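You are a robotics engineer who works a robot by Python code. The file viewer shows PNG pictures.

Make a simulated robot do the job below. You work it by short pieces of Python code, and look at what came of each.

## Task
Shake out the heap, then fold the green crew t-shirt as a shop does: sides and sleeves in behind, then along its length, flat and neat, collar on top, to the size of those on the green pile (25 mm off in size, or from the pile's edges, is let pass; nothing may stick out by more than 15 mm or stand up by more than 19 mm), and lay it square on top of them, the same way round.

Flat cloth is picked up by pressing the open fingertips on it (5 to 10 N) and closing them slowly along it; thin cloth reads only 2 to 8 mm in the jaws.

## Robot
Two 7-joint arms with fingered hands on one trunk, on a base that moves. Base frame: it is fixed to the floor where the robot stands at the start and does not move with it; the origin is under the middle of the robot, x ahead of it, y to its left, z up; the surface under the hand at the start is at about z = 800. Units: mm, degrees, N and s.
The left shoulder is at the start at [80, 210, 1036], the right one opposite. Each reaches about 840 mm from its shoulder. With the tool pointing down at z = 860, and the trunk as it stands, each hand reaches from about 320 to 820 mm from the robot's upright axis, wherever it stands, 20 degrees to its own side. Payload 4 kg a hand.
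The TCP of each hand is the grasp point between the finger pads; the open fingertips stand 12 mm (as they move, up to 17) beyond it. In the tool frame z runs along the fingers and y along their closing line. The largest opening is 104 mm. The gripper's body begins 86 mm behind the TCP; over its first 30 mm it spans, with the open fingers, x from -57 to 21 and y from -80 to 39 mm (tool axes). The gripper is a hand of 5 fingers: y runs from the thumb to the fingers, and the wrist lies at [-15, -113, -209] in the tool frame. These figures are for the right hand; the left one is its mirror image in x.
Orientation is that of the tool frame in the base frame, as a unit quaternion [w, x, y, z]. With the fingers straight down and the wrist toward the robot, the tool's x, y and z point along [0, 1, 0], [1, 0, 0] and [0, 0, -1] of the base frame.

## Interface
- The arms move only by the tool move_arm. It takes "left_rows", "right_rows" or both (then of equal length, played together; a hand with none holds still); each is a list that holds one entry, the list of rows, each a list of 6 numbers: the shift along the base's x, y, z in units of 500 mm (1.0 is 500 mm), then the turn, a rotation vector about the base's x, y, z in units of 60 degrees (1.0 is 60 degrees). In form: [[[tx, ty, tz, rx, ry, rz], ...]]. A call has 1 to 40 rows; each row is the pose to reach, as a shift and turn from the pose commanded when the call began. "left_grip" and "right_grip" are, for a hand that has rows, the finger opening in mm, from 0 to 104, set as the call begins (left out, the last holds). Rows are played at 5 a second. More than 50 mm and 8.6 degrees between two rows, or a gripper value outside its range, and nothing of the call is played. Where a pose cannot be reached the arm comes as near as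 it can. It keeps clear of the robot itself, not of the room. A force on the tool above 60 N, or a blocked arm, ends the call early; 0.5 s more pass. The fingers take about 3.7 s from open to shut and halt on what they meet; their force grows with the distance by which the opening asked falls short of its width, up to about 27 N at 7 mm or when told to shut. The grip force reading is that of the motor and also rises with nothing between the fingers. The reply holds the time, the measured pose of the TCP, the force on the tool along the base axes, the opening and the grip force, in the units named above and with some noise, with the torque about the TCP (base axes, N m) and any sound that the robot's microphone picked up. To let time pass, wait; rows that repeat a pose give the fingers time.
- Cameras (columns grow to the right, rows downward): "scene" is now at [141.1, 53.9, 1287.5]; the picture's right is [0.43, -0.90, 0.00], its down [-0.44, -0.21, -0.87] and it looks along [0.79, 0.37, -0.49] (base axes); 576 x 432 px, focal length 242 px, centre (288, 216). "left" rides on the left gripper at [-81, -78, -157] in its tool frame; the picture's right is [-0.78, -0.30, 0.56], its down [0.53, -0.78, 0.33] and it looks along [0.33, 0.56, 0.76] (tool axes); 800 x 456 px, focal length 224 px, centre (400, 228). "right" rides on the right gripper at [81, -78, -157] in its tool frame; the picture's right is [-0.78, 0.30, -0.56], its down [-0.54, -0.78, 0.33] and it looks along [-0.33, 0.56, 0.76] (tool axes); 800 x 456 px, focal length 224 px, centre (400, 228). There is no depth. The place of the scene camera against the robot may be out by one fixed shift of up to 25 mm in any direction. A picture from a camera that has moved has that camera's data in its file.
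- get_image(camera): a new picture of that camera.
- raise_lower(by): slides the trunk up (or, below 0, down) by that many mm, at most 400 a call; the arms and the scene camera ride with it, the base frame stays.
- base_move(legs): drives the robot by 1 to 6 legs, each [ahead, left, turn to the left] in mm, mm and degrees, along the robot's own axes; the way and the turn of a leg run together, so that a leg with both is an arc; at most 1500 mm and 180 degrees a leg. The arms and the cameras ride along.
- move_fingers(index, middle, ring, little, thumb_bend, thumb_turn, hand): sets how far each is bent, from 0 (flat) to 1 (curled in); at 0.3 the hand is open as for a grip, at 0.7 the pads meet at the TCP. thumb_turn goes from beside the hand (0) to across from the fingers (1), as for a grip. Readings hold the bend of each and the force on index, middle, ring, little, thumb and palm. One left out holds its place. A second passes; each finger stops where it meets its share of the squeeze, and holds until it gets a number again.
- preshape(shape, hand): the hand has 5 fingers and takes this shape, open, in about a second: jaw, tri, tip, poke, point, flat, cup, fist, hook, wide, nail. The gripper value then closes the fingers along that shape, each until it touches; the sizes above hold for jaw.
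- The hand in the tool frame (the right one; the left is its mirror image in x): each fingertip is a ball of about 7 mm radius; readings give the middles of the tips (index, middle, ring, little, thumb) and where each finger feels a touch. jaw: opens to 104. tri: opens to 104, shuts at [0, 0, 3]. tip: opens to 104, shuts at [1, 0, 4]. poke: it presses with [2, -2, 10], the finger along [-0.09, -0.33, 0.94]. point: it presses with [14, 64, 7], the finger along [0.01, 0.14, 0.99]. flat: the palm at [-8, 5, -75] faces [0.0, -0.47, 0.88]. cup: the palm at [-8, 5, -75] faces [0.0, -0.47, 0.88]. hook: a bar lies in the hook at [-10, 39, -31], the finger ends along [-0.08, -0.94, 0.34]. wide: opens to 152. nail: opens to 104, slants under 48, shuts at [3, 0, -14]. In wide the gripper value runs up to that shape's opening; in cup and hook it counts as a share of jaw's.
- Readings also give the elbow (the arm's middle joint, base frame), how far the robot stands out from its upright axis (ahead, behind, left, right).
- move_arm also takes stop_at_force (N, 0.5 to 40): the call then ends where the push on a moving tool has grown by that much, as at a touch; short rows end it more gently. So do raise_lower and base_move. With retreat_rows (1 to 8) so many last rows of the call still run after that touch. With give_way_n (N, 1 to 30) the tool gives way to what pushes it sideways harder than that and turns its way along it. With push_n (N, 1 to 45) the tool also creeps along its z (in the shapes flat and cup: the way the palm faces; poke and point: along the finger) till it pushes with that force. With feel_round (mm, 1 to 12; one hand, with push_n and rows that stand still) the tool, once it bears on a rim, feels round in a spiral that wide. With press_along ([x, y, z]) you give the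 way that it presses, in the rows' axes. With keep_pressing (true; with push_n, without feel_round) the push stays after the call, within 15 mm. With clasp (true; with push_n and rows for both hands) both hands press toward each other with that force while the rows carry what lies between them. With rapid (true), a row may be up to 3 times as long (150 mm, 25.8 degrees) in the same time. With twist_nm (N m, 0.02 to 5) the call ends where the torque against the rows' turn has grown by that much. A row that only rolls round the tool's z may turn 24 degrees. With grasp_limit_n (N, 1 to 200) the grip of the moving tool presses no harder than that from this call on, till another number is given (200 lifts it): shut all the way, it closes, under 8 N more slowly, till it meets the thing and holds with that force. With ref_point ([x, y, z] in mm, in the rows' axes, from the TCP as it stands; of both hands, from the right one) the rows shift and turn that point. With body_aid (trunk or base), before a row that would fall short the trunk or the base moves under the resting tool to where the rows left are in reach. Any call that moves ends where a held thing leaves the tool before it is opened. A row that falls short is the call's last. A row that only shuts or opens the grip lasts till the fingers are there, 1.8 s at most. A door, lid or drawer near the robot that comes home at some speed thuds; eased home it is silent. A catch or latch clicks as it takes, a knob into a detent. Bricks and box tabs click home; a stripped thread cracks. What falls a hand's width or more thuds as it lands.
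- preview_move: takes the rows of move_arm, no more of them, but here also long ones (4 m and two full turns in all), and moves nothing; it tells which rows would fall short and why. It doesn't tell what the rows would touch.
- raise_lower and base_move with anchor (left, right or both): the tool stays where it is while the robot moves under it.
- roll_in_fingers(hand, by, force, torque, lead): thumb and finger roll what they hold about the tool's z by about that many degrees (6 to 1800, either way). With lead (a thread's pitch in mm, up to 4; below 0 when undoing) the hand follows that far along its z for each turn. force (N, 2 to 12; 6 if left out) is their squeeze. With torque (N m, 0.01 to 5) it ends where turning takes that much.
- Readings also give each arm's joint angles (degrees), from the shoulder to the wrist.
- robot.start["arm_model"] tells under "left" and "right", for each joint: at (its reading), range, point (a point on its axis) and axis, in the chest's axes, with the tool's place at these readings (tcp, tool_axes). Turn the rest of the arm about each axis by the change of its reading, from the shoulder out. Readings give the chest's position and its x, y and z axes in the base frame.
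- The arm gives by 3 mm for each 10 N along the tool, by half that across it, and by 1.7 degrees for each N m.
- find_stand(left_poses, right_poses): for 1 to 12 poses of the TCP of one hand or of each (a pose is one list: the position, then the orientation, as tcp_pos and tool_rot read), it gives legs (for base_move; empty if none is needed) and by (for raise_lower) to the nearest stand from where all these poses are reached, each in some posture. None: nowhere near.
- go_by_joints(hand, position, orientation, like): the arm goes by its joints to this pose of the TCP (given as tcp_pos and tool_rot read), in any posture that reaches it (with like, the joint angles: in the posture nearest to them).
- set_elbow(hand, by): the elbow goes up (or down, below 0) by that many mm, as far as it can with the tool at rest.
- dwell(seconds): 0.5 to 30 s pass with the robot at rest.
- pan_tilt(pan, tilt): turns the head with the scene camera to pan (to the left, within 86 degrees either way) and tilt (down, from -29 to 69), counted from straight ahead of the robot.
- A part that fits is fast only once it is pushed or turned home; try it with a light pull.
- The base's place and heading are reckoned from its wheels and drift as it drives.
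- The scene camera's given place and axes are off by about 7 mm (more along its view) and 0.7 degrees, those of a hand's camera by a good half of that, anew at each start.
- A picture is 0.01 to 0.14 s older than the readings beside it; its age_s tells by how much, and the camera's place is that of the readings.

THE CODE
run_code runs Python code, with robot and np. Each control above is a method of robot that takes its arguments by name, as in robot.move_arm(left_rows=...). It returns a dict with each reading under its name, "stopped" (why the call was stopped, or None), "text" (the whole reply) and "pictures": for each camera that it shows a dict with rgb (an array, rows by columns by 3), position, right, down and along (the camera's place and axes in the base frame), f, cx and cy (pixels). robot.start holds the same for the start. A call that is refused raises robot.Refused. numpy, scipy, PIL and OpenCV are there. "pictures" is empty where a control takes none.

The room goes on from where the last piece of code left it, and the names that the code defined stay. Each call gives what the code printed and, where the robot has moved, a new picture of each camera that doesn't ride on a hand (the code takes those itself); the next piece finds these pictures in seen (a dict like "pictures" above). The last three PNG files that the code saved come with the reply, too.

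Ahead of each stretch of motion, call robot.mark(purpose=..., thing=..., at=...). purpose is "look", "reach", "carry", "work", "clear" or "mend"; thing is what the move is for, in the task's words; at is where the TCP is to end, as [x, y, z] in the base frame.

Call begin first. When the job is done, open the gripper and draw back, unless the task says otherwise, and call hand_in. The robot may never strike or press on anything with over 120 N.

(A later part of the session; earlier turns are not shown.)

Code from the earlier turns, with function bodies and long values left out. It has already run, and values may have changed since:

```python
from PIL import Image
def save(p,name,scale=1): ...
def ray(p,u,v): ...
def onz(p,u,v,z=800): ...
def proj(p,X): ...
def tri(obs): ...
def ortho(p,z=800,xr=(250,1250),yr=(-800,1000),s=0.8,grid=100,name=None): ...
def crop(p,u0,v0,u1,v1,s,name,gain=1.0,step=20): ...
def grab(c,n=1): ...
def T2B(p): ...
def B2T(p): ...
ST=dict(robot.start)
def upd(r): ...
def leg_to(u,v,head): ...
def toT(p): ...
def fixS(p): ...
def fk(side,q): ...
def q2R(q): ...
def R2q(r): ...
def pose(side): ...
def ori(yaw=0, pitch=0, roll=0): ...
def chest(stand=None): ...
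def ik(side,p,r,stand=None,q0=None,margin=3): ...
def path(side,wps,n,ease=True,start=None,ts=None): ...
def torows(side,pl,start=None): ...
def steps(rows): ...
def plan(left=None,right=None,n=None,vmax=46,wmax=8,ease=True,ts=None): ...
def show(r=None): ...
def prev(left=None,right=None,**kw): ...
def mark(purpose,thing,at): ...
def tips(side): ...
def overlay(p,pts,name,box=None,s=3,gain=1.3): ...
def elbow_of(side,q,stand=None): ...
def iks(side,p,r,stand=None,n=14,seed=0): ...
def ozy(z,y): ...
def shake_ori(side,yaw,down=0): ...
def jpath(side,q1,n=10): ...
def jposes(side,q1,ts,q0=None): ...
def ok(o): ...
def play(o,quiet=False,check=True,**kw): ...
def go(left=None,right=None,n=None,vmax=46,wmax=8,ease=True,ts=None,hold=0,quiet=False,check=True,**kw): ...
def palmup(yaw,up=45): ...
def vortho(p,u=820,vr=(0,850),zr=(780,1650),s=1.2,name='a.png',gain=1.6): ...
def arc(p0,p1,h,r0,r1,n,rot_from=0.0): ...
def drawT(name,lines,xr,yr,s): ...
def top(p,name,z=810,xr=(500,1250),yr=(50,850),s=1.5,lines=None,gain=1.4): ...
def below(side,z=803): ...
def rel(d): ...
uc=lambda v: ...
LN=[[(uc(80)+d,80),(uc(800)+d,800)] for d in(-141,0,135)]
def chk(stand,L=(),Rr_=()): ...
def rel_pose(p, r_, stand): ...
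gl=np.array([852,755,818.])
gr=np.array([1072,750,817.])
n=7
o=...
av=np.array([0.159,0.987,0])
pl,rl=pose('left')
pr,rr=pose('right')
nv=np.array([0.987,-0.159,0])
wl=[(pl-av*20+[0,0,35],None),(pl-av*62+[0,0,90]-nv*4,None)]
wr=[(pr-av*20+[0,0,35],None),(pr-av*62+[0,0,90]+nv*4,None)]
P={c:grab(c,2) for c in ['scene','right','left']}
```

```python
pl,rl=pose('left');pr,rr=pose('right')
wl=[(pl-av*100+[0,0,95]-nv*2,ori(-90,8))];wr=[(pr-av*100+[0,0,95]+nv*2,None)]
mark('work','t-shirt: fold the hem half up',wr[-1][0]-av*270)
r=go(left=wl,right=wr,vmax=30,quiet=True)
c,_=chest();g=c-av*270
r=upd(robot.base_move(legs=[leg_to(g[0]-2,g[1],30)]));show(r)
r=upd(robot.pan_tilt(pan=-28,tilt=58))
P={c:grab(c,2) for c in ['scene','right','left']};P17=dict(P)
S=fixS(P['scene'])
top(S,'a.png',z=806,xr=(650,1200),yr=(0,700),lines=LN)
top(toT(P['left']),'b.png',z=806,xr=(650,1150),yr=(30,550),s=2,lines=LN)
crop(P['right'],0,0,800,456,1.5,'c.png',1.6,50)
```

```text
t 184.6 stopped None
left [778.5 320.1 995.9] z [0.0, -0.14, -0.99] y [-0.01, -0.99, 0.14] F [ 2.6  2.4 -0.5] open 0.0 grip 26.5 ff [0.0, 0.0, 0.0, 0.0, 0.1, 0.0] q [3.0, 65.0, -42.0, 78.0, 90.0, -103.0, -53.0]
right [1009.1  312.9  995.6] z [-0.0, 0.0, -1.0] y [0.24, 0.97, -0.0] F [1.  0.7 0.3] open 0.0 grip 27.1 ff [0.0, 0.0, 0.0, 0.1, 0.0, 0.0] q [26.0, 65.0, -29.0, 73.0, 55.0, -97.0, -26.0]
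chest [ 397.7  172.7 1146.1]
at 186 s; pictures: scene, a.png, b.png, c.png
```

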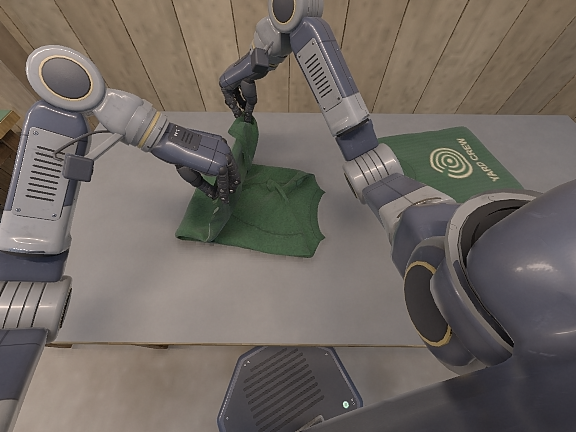

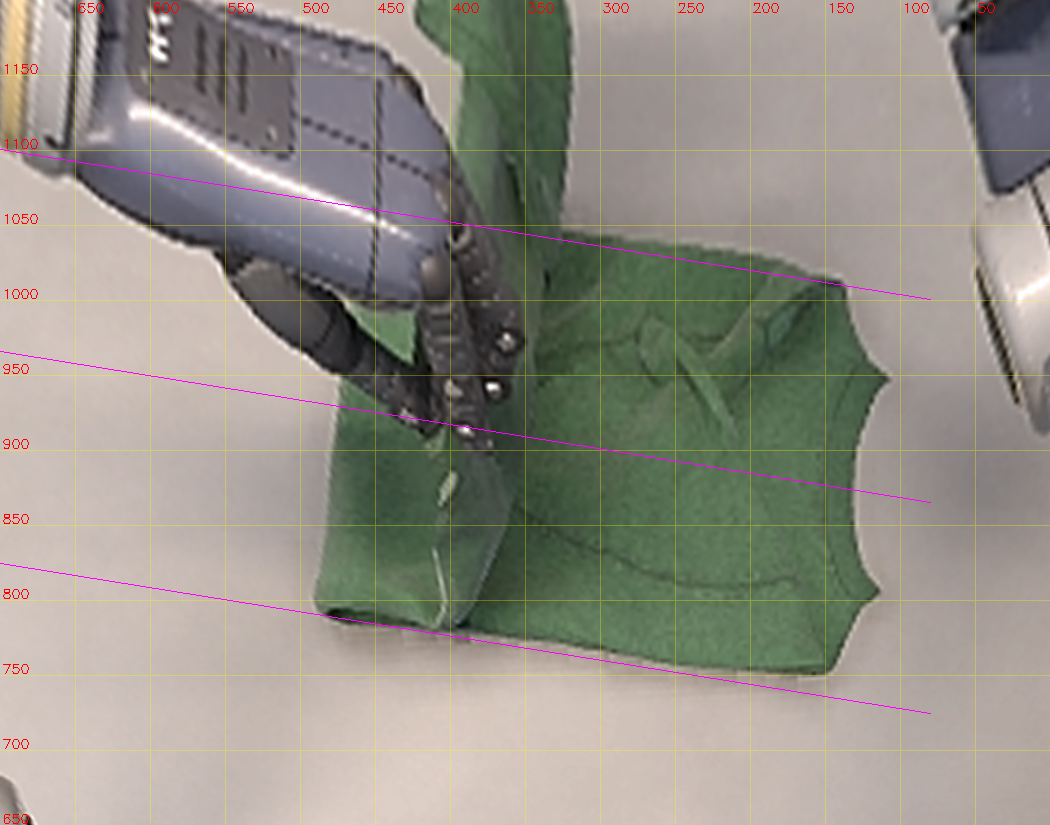

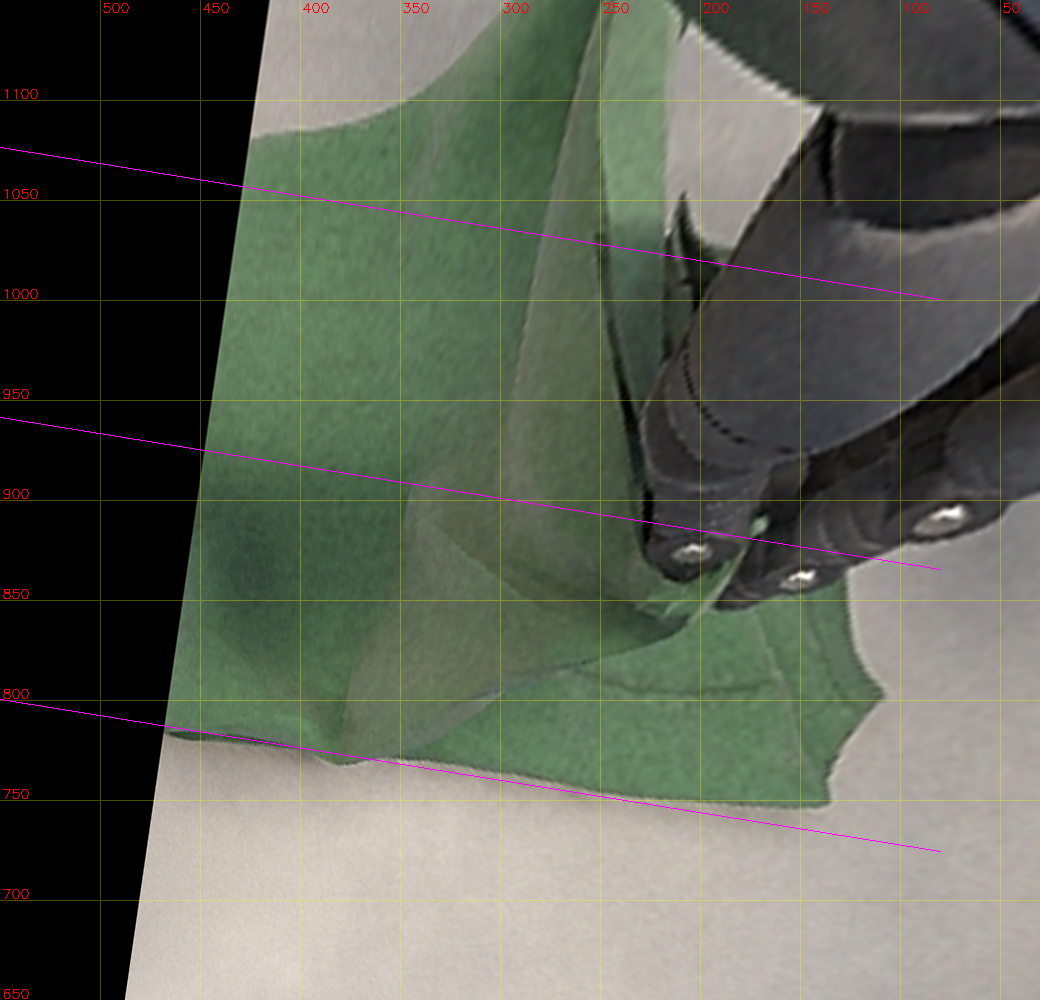

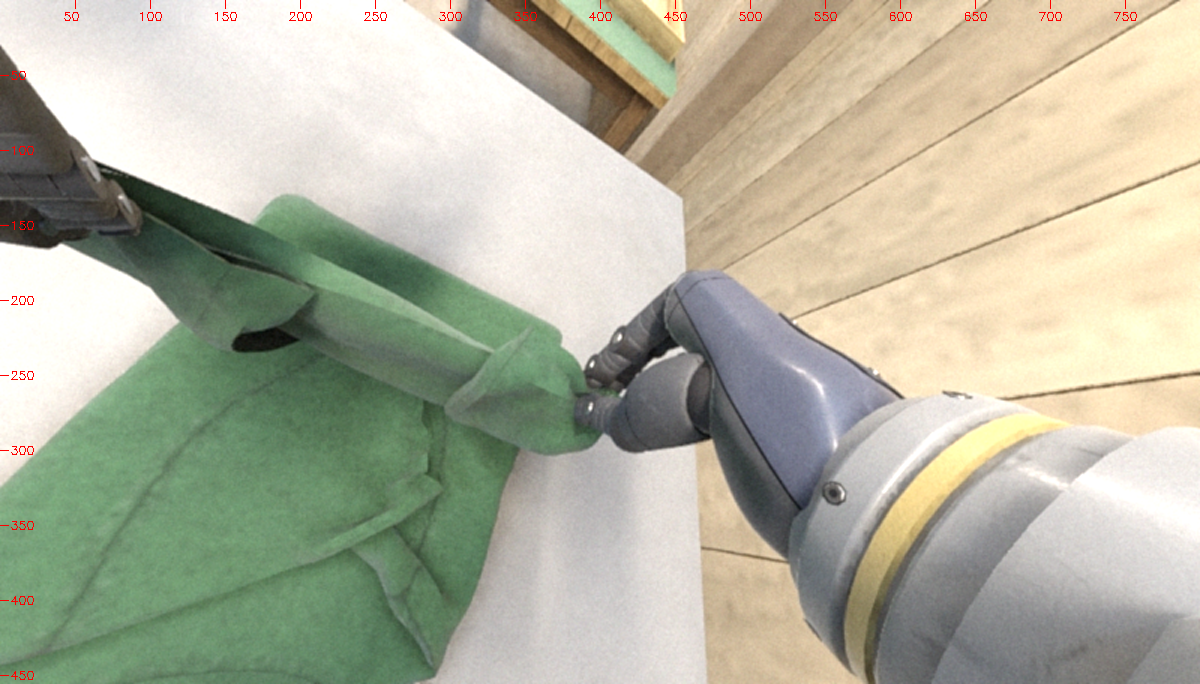

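```python
pl,rl=pose('left');pr,rr=pose('right')
wl=[([772,255,925],None),([768,184,838],ori(-90,4))];wr=[([1003,250,925],None),([998,184,840],ori(78))]
mark('work','t-shirt: fold the hem half up',wr[-1][0])
r=go(left=wl,right=wr,vmax=24)
P={c:grab(c,2) for c in ['scene','right','left']};P18=dict(P)
S=fixS(P['scene'])
top(S,'a.png',z=815,xr=(680,1150),yr=(50,560),s=2)
crop(P['left'],0,0,800,456,1.5,'b.png',1.6,50)
crop(P['right'],0,0,800,456,1.5,'c.png',1.6,50)
```

```text
t 188.9 stopped None
left [767.8 183.6 838.2] z [0.0, -0.07, -1.0] y [-0.0, -1.0, 0.07] F [ 0.1  2.2 -0.4] open 0.0 grip 27.1 ff [0.0, 0.0, 0.0, 0.0, 0.0, 0.1] q [-10.0, 49.0, -55.0, 77.0, 72.0, -81.0, -53.0]
right [997.9 183.8 840.6] z [-0.0, 0.0, -1.0] y [0.21, 0.98, 0.0] F [0.7 1.4 2.8] open 0.0 grip 27.4 ff [0.1, 0.0, 0.1, 0.0, 0.0, 0.0] q [45.0, 40.0, -30.0, 81.0, 52.0, -94.0, -51.0]
chest [ 397.5  172.7 1146.2]
["left joints allow a turn about the tool's z of: [120.0, -130.0]", "right joints allow a turn about the tool's z of: [120.0, -130.0]"]
at 190 s; pictures: scene, a.png, b.png, c.png
```

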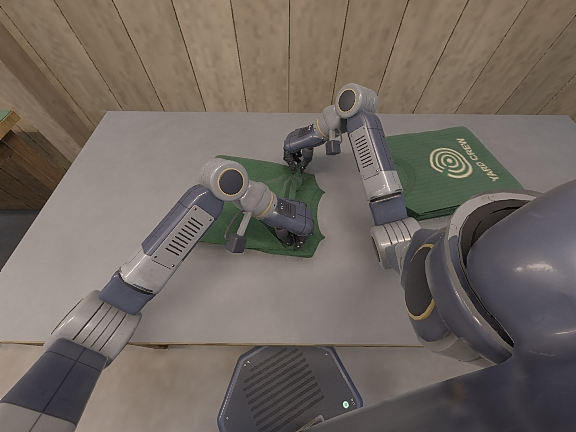

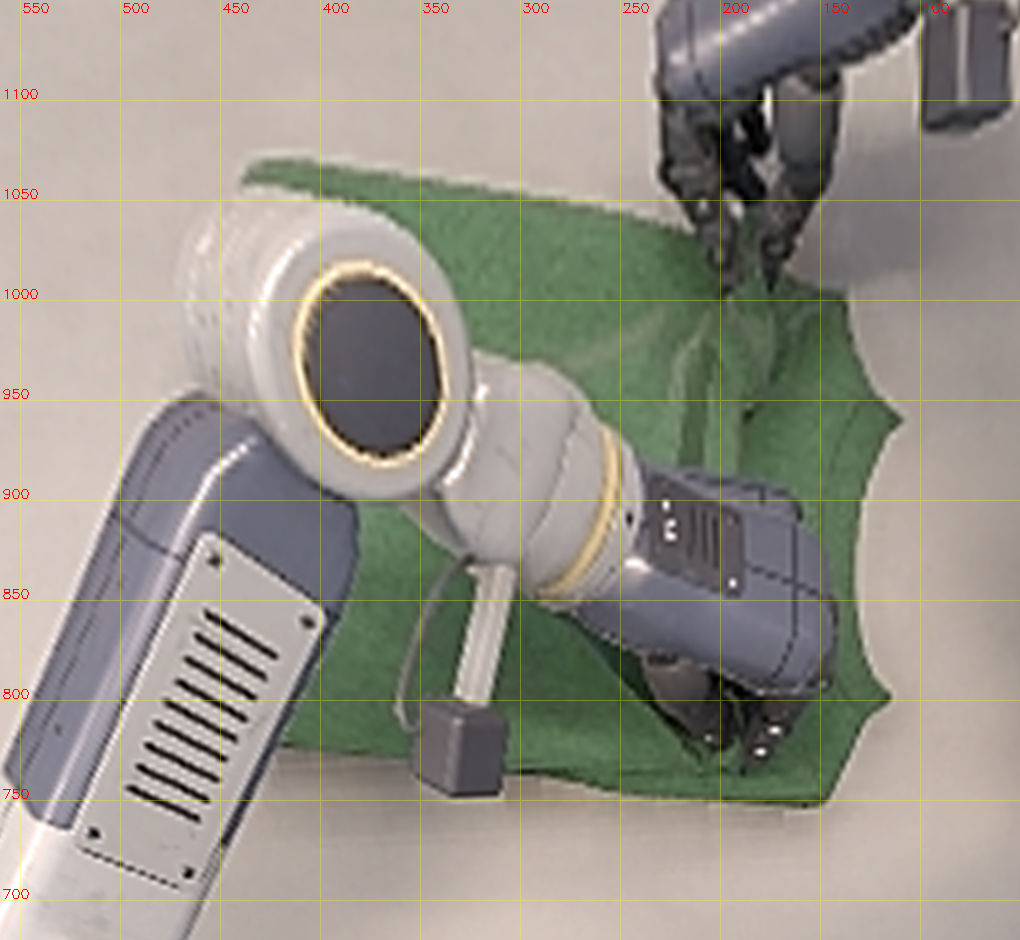

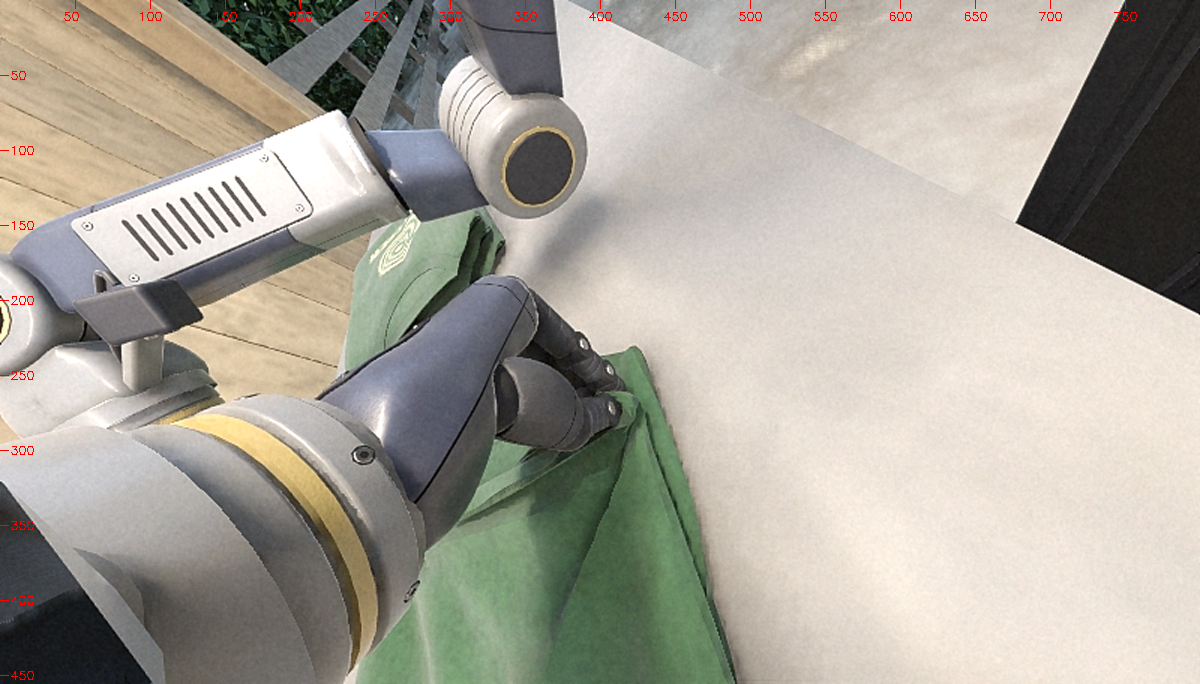

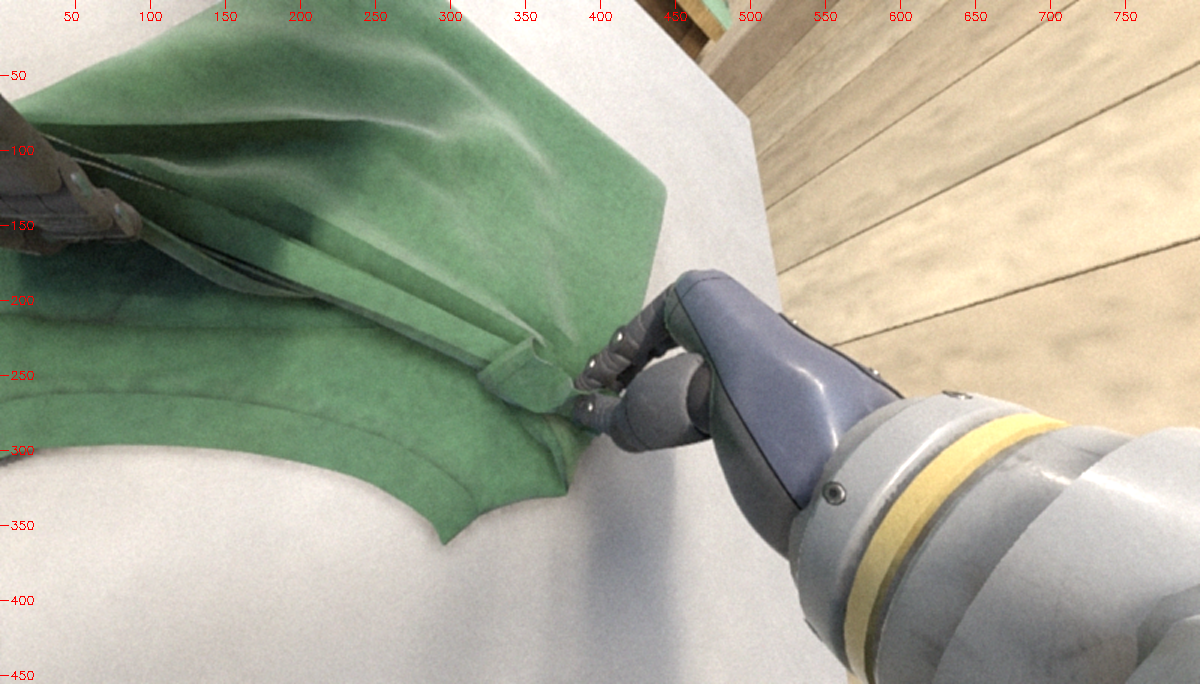

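```python
P={c:grab(c,3) for c in ['scene','right','left']};P18=dict(P)
S=fixS(P['scene']);Rr=toT(P['right'])
crop(S,190,140,340,270,8,'a.png',1.8,10)
top(Rr,'b.png',z=822,xr=(720,1120),yr=(70,540),s=2)
print(tri([(S,217,157),(Rr,443,125)]))
print('far neck',tri([(S,325,193),(Rr,296.5,363)]),'far shoulder',tri([(S,314,175),(Rr,378,330)]))
show()
```

```text
(array([1046.6,  426.7,  830.1]), [0.17233042940673735, 0.1723304294068573])
far neck (array([947.1, 107. , 803.2]), [0.7304747578848736, 0.7304747578848618]) far shoulder (array([1004.2,  137.7,  811.7]), [1.1281911122388446, 1.128191112238851])
left [767.8 183.6 838.2] z [0.0, -0.07, -1.0] y [-0.0, -1.0, 0.07] F [ 0.1  2.2 -0.4] open 0.0 grip 27.1 ff [0.0, 0.0, 0.0, 0.0, 0.0, 0.1] q [-10.0, 49.0, -55.0, 77.0, 72.0, -81.0, -53.0]
right [997.9 183.8 840.6] z [-0.0, 0.0, -1.0] y [0.21, 0.98, 0.0] F [0.7 1.4 2.8] open 0.0 grip 27.4 ff [0.1, 0.0, 0.1, 0.0, 0.0, 0.0] q [45.0, 40.0, -30.0, 81.0, 52.0, -94.0, -51.0]
chest [ 397.5  172.7 1146.2]
at 191 s; pictures: a.png, b.png
```

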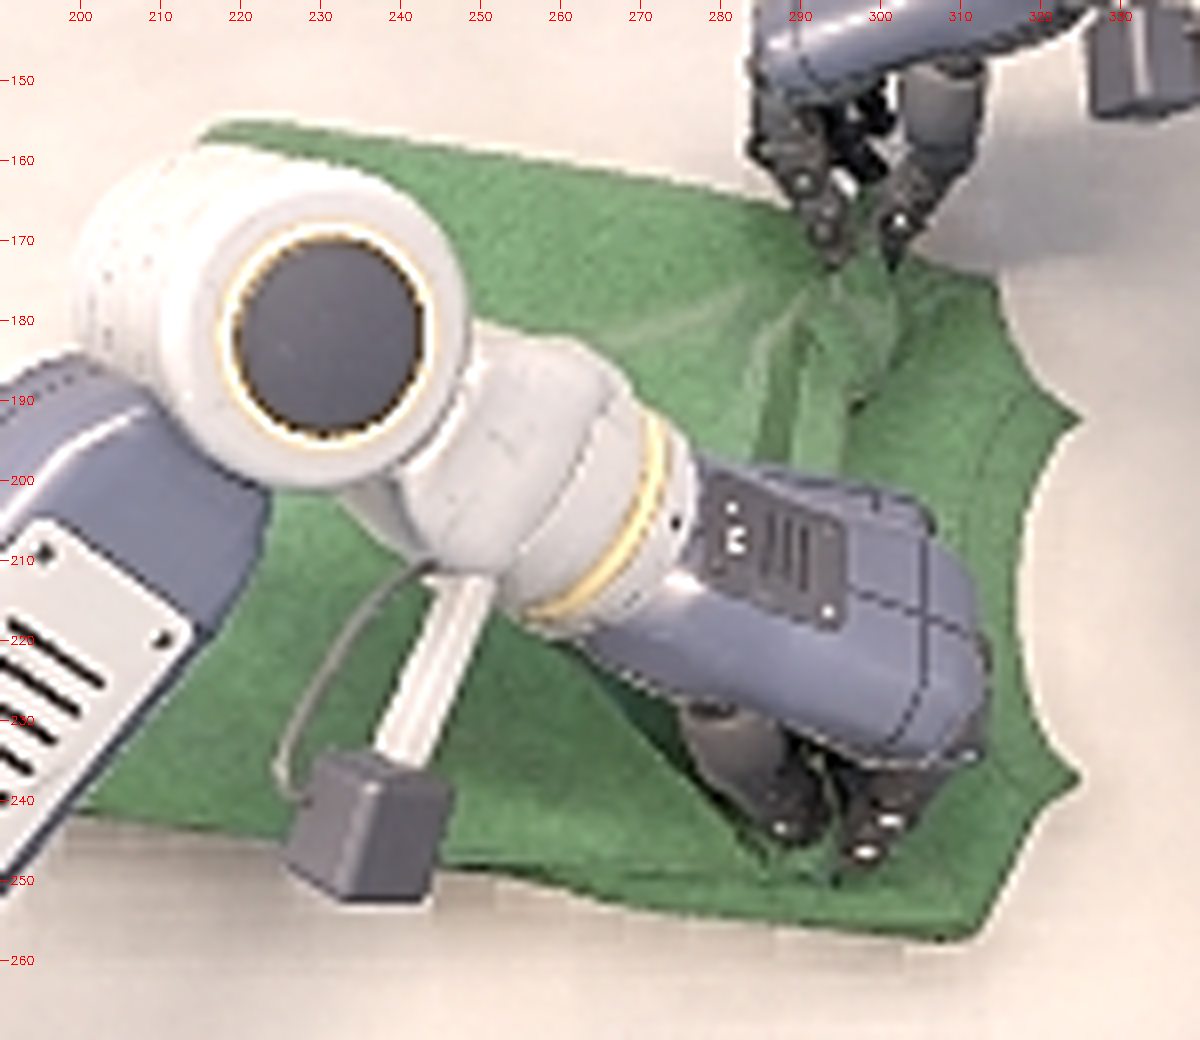

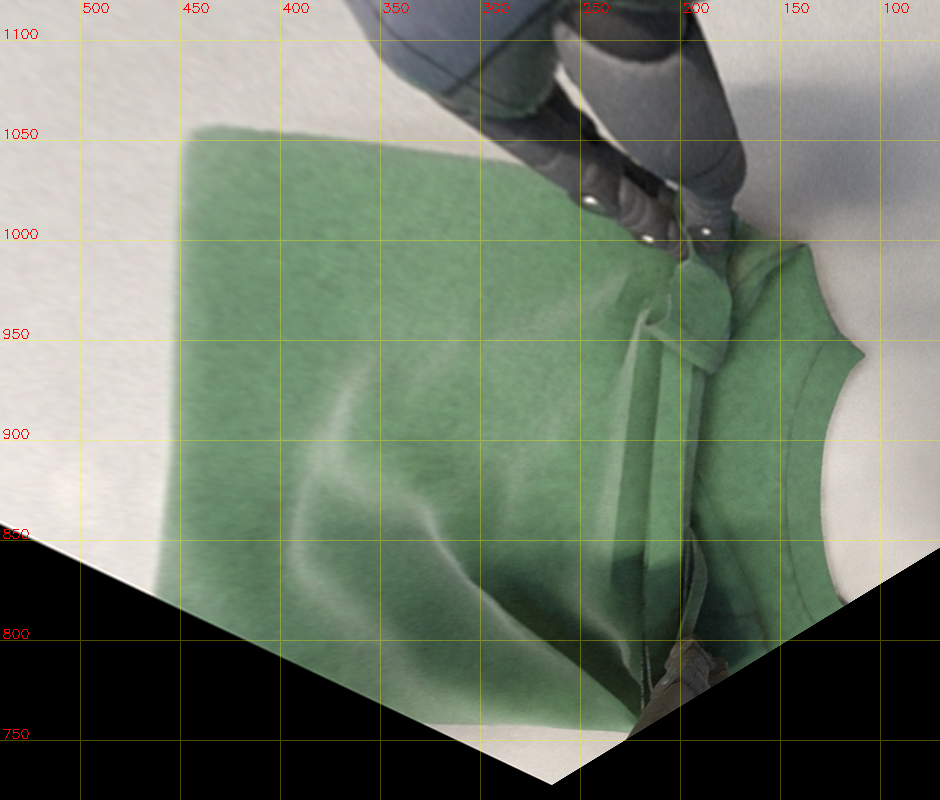

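```python
pl,rl=pose('left');pr,rr=pose('right')
wl=[(pl+[-3,-38,2],None),(pl+[5,-35,60],None),([800,330,925],ori(-92)),([822,470,900],ori(-94))]
wr=[(pr+[-3,-38,2],None),(pr+[0,-35,60],None),([1005,310,925],ori(76)),([1015,440,900],ori(76))]
o1=plan(left=wl[:2],right=wr[:2],n=7)
a=path('left',wl,22,ts=[.16,.3,.7,1]);b=path('right',wr,22,ts=[.16,.3,.7,1])
o=dict(left_rows=[[[0]*6]*2+torows('left',a)],right_rows=[[[0]*6]*2+torows('right',b)]);print(steps(o['left_rows'][0]))
mark('reach','t-shirt: fold end of the packet',wr[-1][0])
r=play(o,left_grip=28,right_grip=28)
P={c:grab(c,3) for c in ['scene','right','left']};P19=dict(P)
S=fixS(P['scene'])
top(S,'a.png',z=818,xr=(700,1130),yr=(60,540),s=2.2)
crop(P['left'],100,0,600,456,2.2,'b.png',1.6,50)
crop(P['right'],100,100,600,456,2.2,'c.png',1.6,50)
```

```text
(np.float64(29.549757349017128), np.float64(0.5354721700647784))
t 197.4 stopped None
left [822.5 469.8 900.4] z [-0.0, -0.01, -1.0] y [-0.06, -1.0, 0.01] F [-0.3  0.8 -0.6] open 28.1 grip 0.0 ff [0.0, 0.0, 0.0, 0.0, 0.0, 0.1] q [9.0, 67.0, -46.0, 52.0, 82.0, -107.0, -86.0]
right [1014.7  439.7  899.9] z [0.0, -0.01, -1.0] y [0.24, 0.97, -0.01] F [ 1.  -0.9  1. ] open 28.1 grip 0.1 ff [0.1, 0.0, 0.1, 0.0, 0.0, 0.0] q [10.0, 64.0, -33.0, 52.0, 48.0, -76.0, -28.0]
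chest [ 397.9  174.3 1145.5]
["left joints allow a turn about the tool's z of: [50.0, -260.0]", "right joints allow a turn about the tool's z of: [120.0, -40.0]"]
at 197 s; pictures: scene, a.png, b.png, c.png
```

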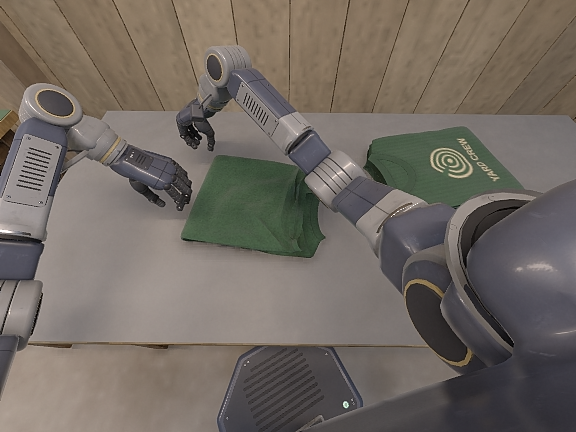

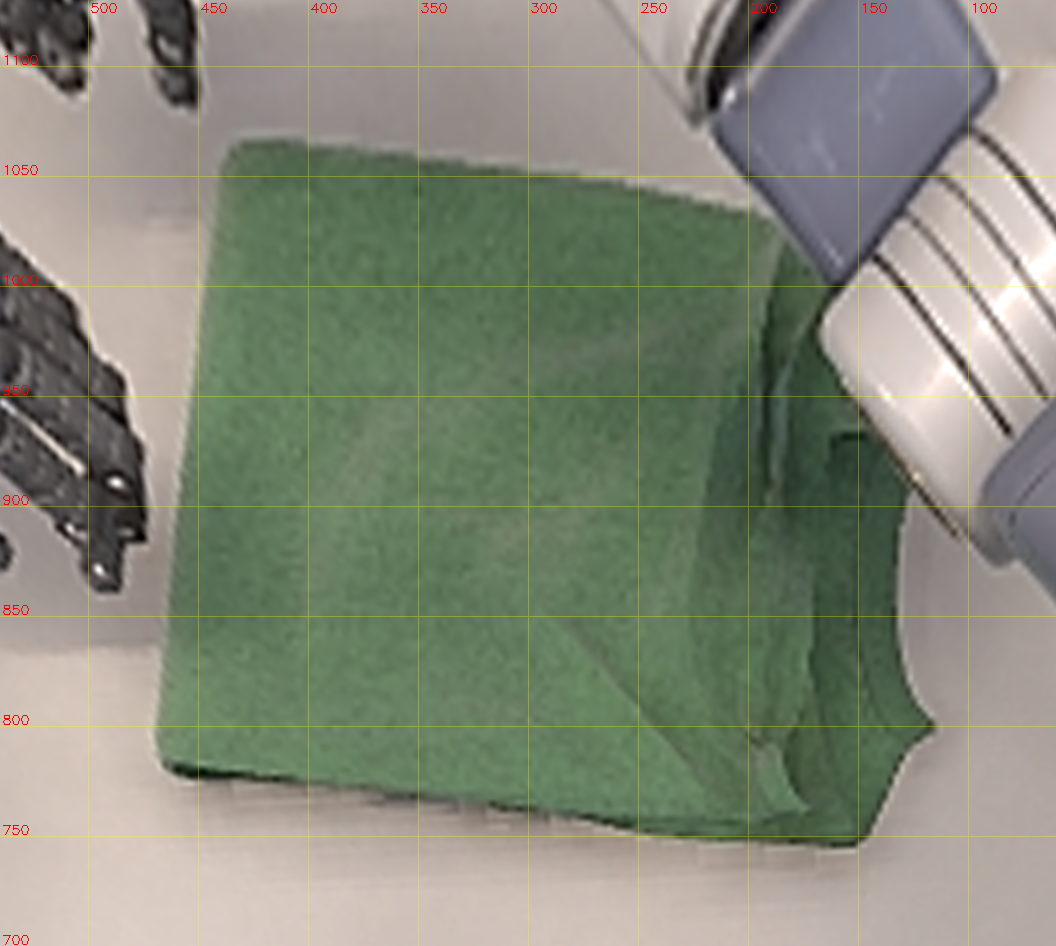

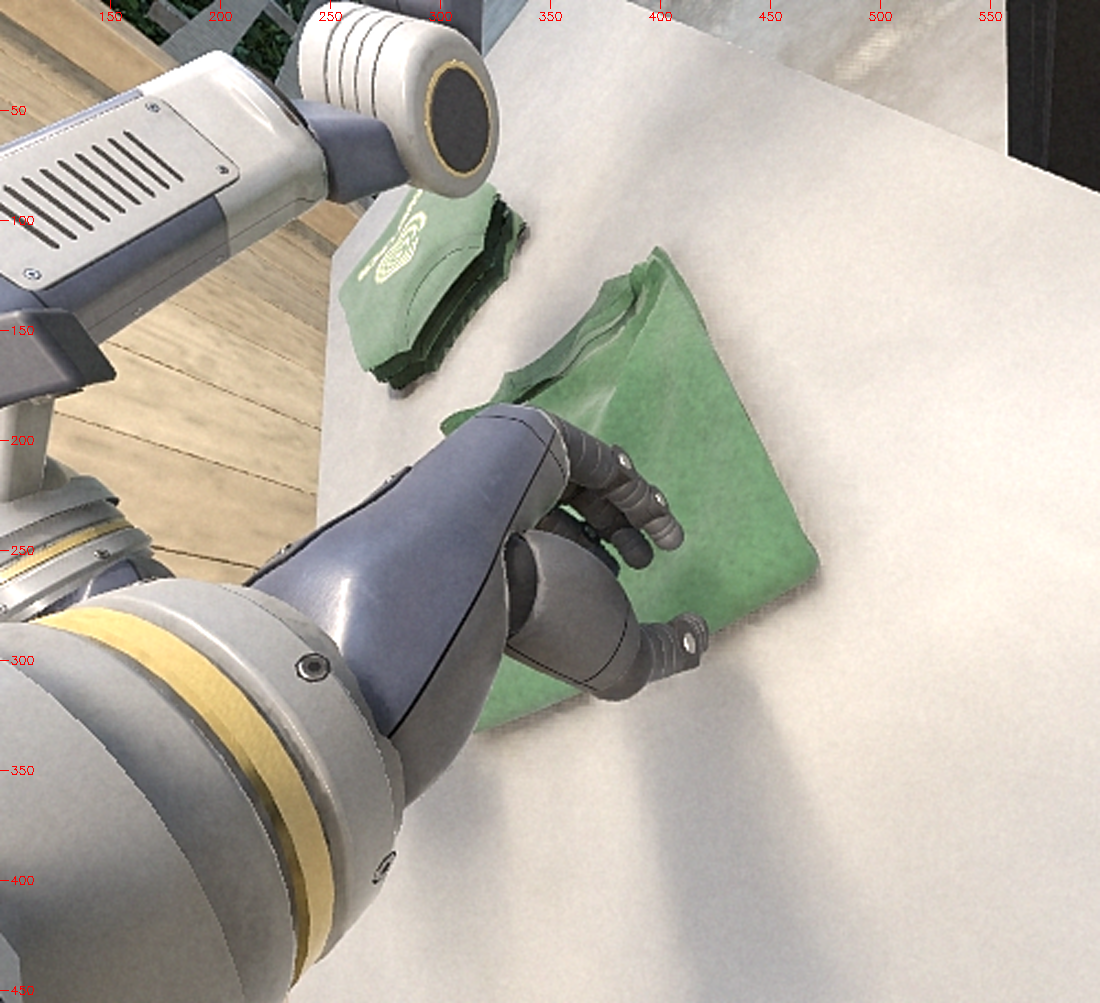

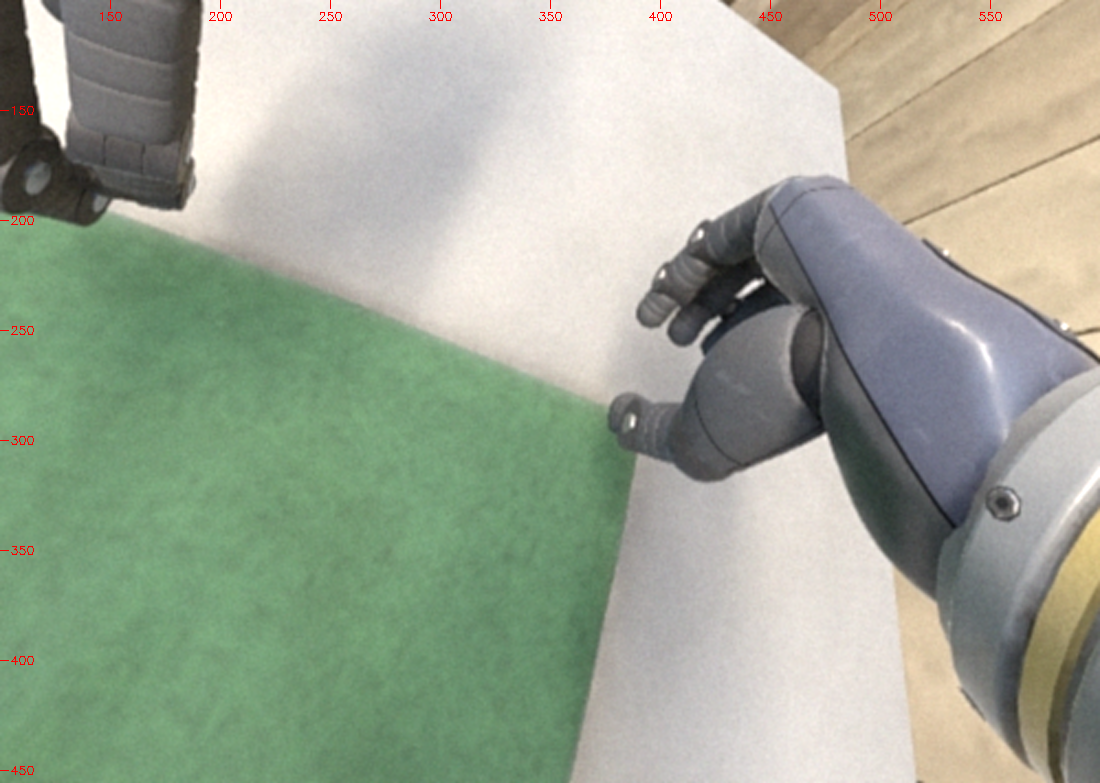

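```python
S=fixS(P19['scene'])
top(S,'a.png',z=845,xr=(800,1250),yr=(-480,20),s=2)
top(toT(P19['left']),'b.png',z=812,xr=(740,1000),yr=(330,540),s=3)
top(toT(P19['right']),'c.png',z=815,xr=(860,1100),yr=(330,540),s=3)
Np=np.array([966.,-40,0]);ap=np.array([np.sin(np.radians(13.5)),-np.cos(np.radians(13.5)),0]);npv=np.array([-ap[1],ap[0],0])
def wrist(side,p,r_): return np.array(p)+r_.apply([-15 if side=='right' else 15,-113,-209])
def shoulder(side,st):
    h=np.radians(st[2]);y=210 if side=='left' else -210
    return np.array([st[0]+80*np.cos(h)-y*np.sin(h),st[1]+80*np.sin(h)+y*np.cos(h),st[3]])
def layposes(s,z,pl=0,pr=0):
    c=Np+ap*s+[0,0,z]
    return (c-npv*89,ori(-76,pl)),(c+npv*89,ori(92,pr))
key=[layposes(-30,1175,14,12),layposes(200,1030,8,6),layposes(352,860,0,0)]
best=[]
for u in (450,475):
  for v in range(-420,-180,20):
    for h in range(0,36,5):
      for z in (1200,1240,1280):
        st=(u,v,h,z)
        d=[np.linalg.norm(wrist(sd,*k[i])-shoulder(sd,st)) for k in key for i,sd in enumerate(('left','right'))]
        best.append((max(d),st,np.round(d).tolist()))
best.sort(key=lambda x:x[0])
for b in best[:4]+[b for b in best if b[1][0]==450][:3]+[b for b in best if b[1][3]==1280][:2]:print(b)
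st=[b for b in best if b[1][3]==1280][0][1];chk(st,[k[0] for k in key],[k[1] for k in key])
```

```text
(np.float64(550.8903166037666), (475, -260, 20, 1200), [431.0, 551.0, 436.0, 504.0, 551.0, 549.0])
(np.float64(554.0246954074138), (475, -300, 25, 1200), [464.0, 554.0, 450.0, 496.0, 551.0, 534.0])
(np.float64(555.870575065742), (475, -320, 25, 1240), [462.0, 556.0, 449.0, 500.0, 554.0, 545.0])
(np.float64(558.6309986315525), (475, -280, 25, 1200), [456.0, 543.0, 452.0, 492.0, 559.0, 535.0])
(np.float64(573.5403946037368), (450, -260, 20, 1200), [453.0, 571.0, 461.0, 529.0, 572.0, 574.0])
(np.float64(573.6294623168867), (450, -300, 25, 1200), [486.0, 574.0, 475.0, 520.0, 573.0, 558.0])
(np.float64(576.3378285074867), (450, -320, 25, 1240), [484.0, 575.0, 474.0, 524.0, 576.0, 569.0])
(np.float64(561.2849804925833), (475, -340, 25, 1280), [465.0, 561.0, 452.0, 508.0, 561.0, 559.0])
(np.float64(567.7284356326811), (475, -320, 25, 1280), [454.0, 549.0, 452.0, 503.0, 568.0, 559.0])
   left [ 872.5  -31.6 1175. ] err 0.0 [24.0, 67.0, -30.0, 71.0, 93.0, -112.0, -57.0] elbow [ 627.4   93.3 1149.3]
   left [ 926.1 -255.3 1030. ] err 0.0 [3.0, 54.0, -47.0, 75.0, 75.0, -83.0, -48.0] elbow [ 660.9    3.2 1093.6]
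   left [ 961.6 -403.1  860. ] err 0.0 [-30.0, 56.0, -51.0, 35.0, 71.0, -57.0, -56.0] elbow [ 701.2 -121.8 1101.7]
   right [1045.5    9.9 1175. ] err 0.0 [-10.0, 81.0, -17.0, 34.0, 53.0, -78.0, -43.0] elbow [ 881.7 -336.5 1216.9]
   right [1099.2 -213.7 1030. ] err 0.0 [15.0, 56.0, -16.0, 57.0, 53.0, -92.0, -59.0] elbow [ 873.1 -463.3 1097.2]
   right [1134.7 -361.5  860. ] err 0.0 [28.0, 50.0, -18.0, 36.0, 50.0, -83.0, -89.0] elbow [ 856.  -516.4 1074.5]
at 197 s; pictures: a.png, b.png, c.png
```

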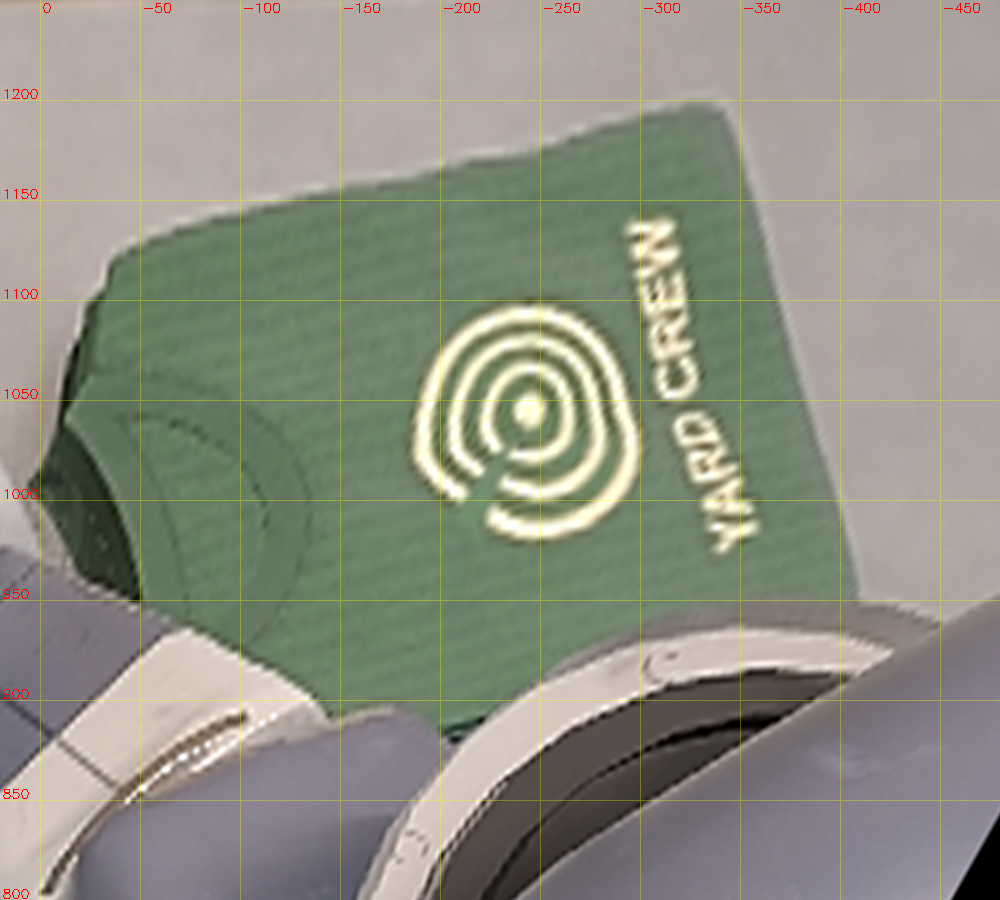

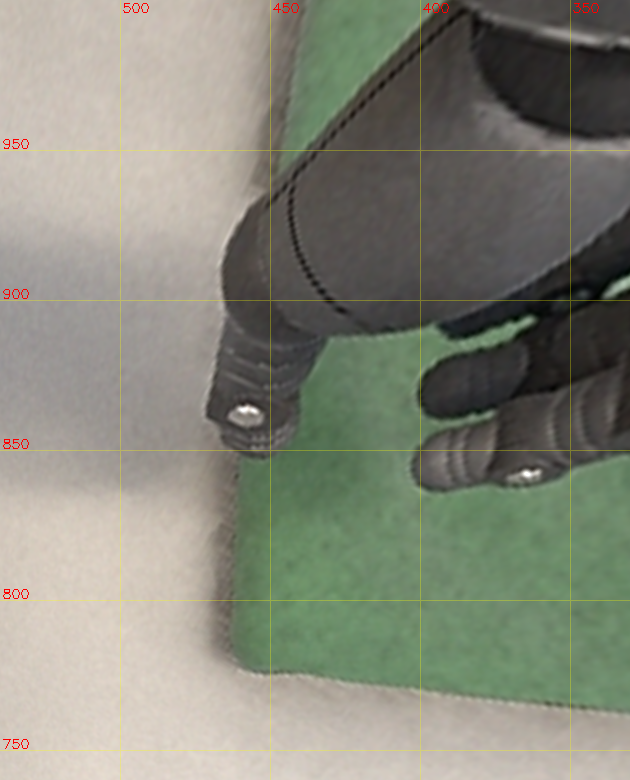

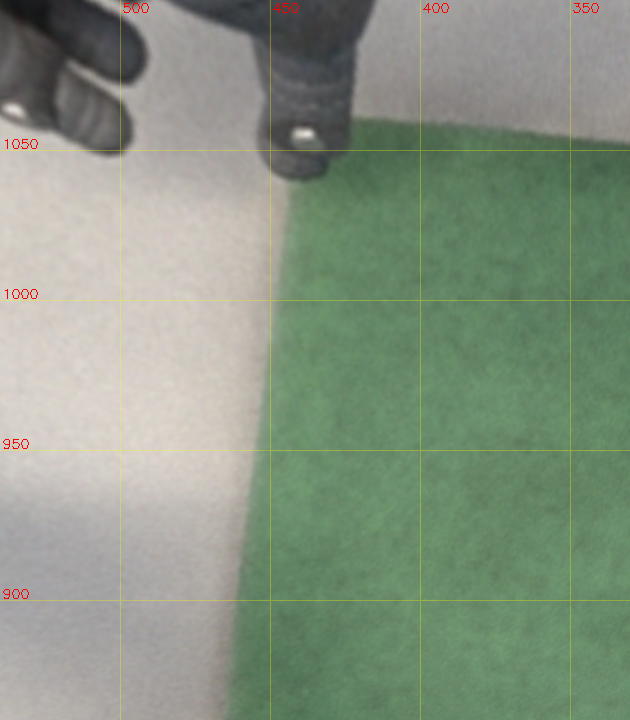

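```python
S=fixS(grab('scene',4)); Lp=toT(grab('left',3)); Rp=toT(grab('right',3))
Image.fromarray(np.clip(S['rgb']*1.3,0,255).astype(np.uint8)).resize((1152,864),Image.BICUBIC).save('s.png')
top(S,'o.png',z=812,xr=(650,1200),yr=(0,600),s=1.8)
Image.fromarray(np.vstack([Lp['rgb'],Rp['rgb']])).resize((1200,1368),Image.BICUBIC).save('h.png')
show()
print(tips('left'),tips('right'))
```

```text
left [822.5 469.8 900.4] z [-0.0, -0.01, -1.0] y [-0.06, -1.0, 0.01] F [-0.3  0.8 -0.6] open 28.1 grip 0.0 ff [0.0, 0.0, 0.0, 0.0, 0.0, 0.1] q [9.0, 67.0, -46.0, 52.0, 82.0, -107.0, -86.0]
right [1014.7  439.7  899.9] z [0.0, -0.01, -1.0] y [0.24, 0.97, -0.01] F [ 1.  -0.9  1. ] open 28.1 grip 0.1 ff [0.1, 0.0, 0.1, 0.0, 0.0, 0.0] q [10.0, 64.0, -33.0, 52.0, 48.0, -76.0, -28.0]
chest [ 397.9  174.3 1145.5]
[[815.1 449.4 896.4]
 [832.3 448.4 896.4]
 [848.9 446.1 900.6]
 [863.9 443.3 911.9]
 [823.3 491.9 897.6]] [[1014.3  460.8  896. ]
 [1030.8  457.3  895.6]
 [1045.7  453.2  899.9]
 [1060.6  452.3  911.6]
 [1009.5  418.1  896.5]]
at 197 s; pictures: s.png, o.png, h.png
```

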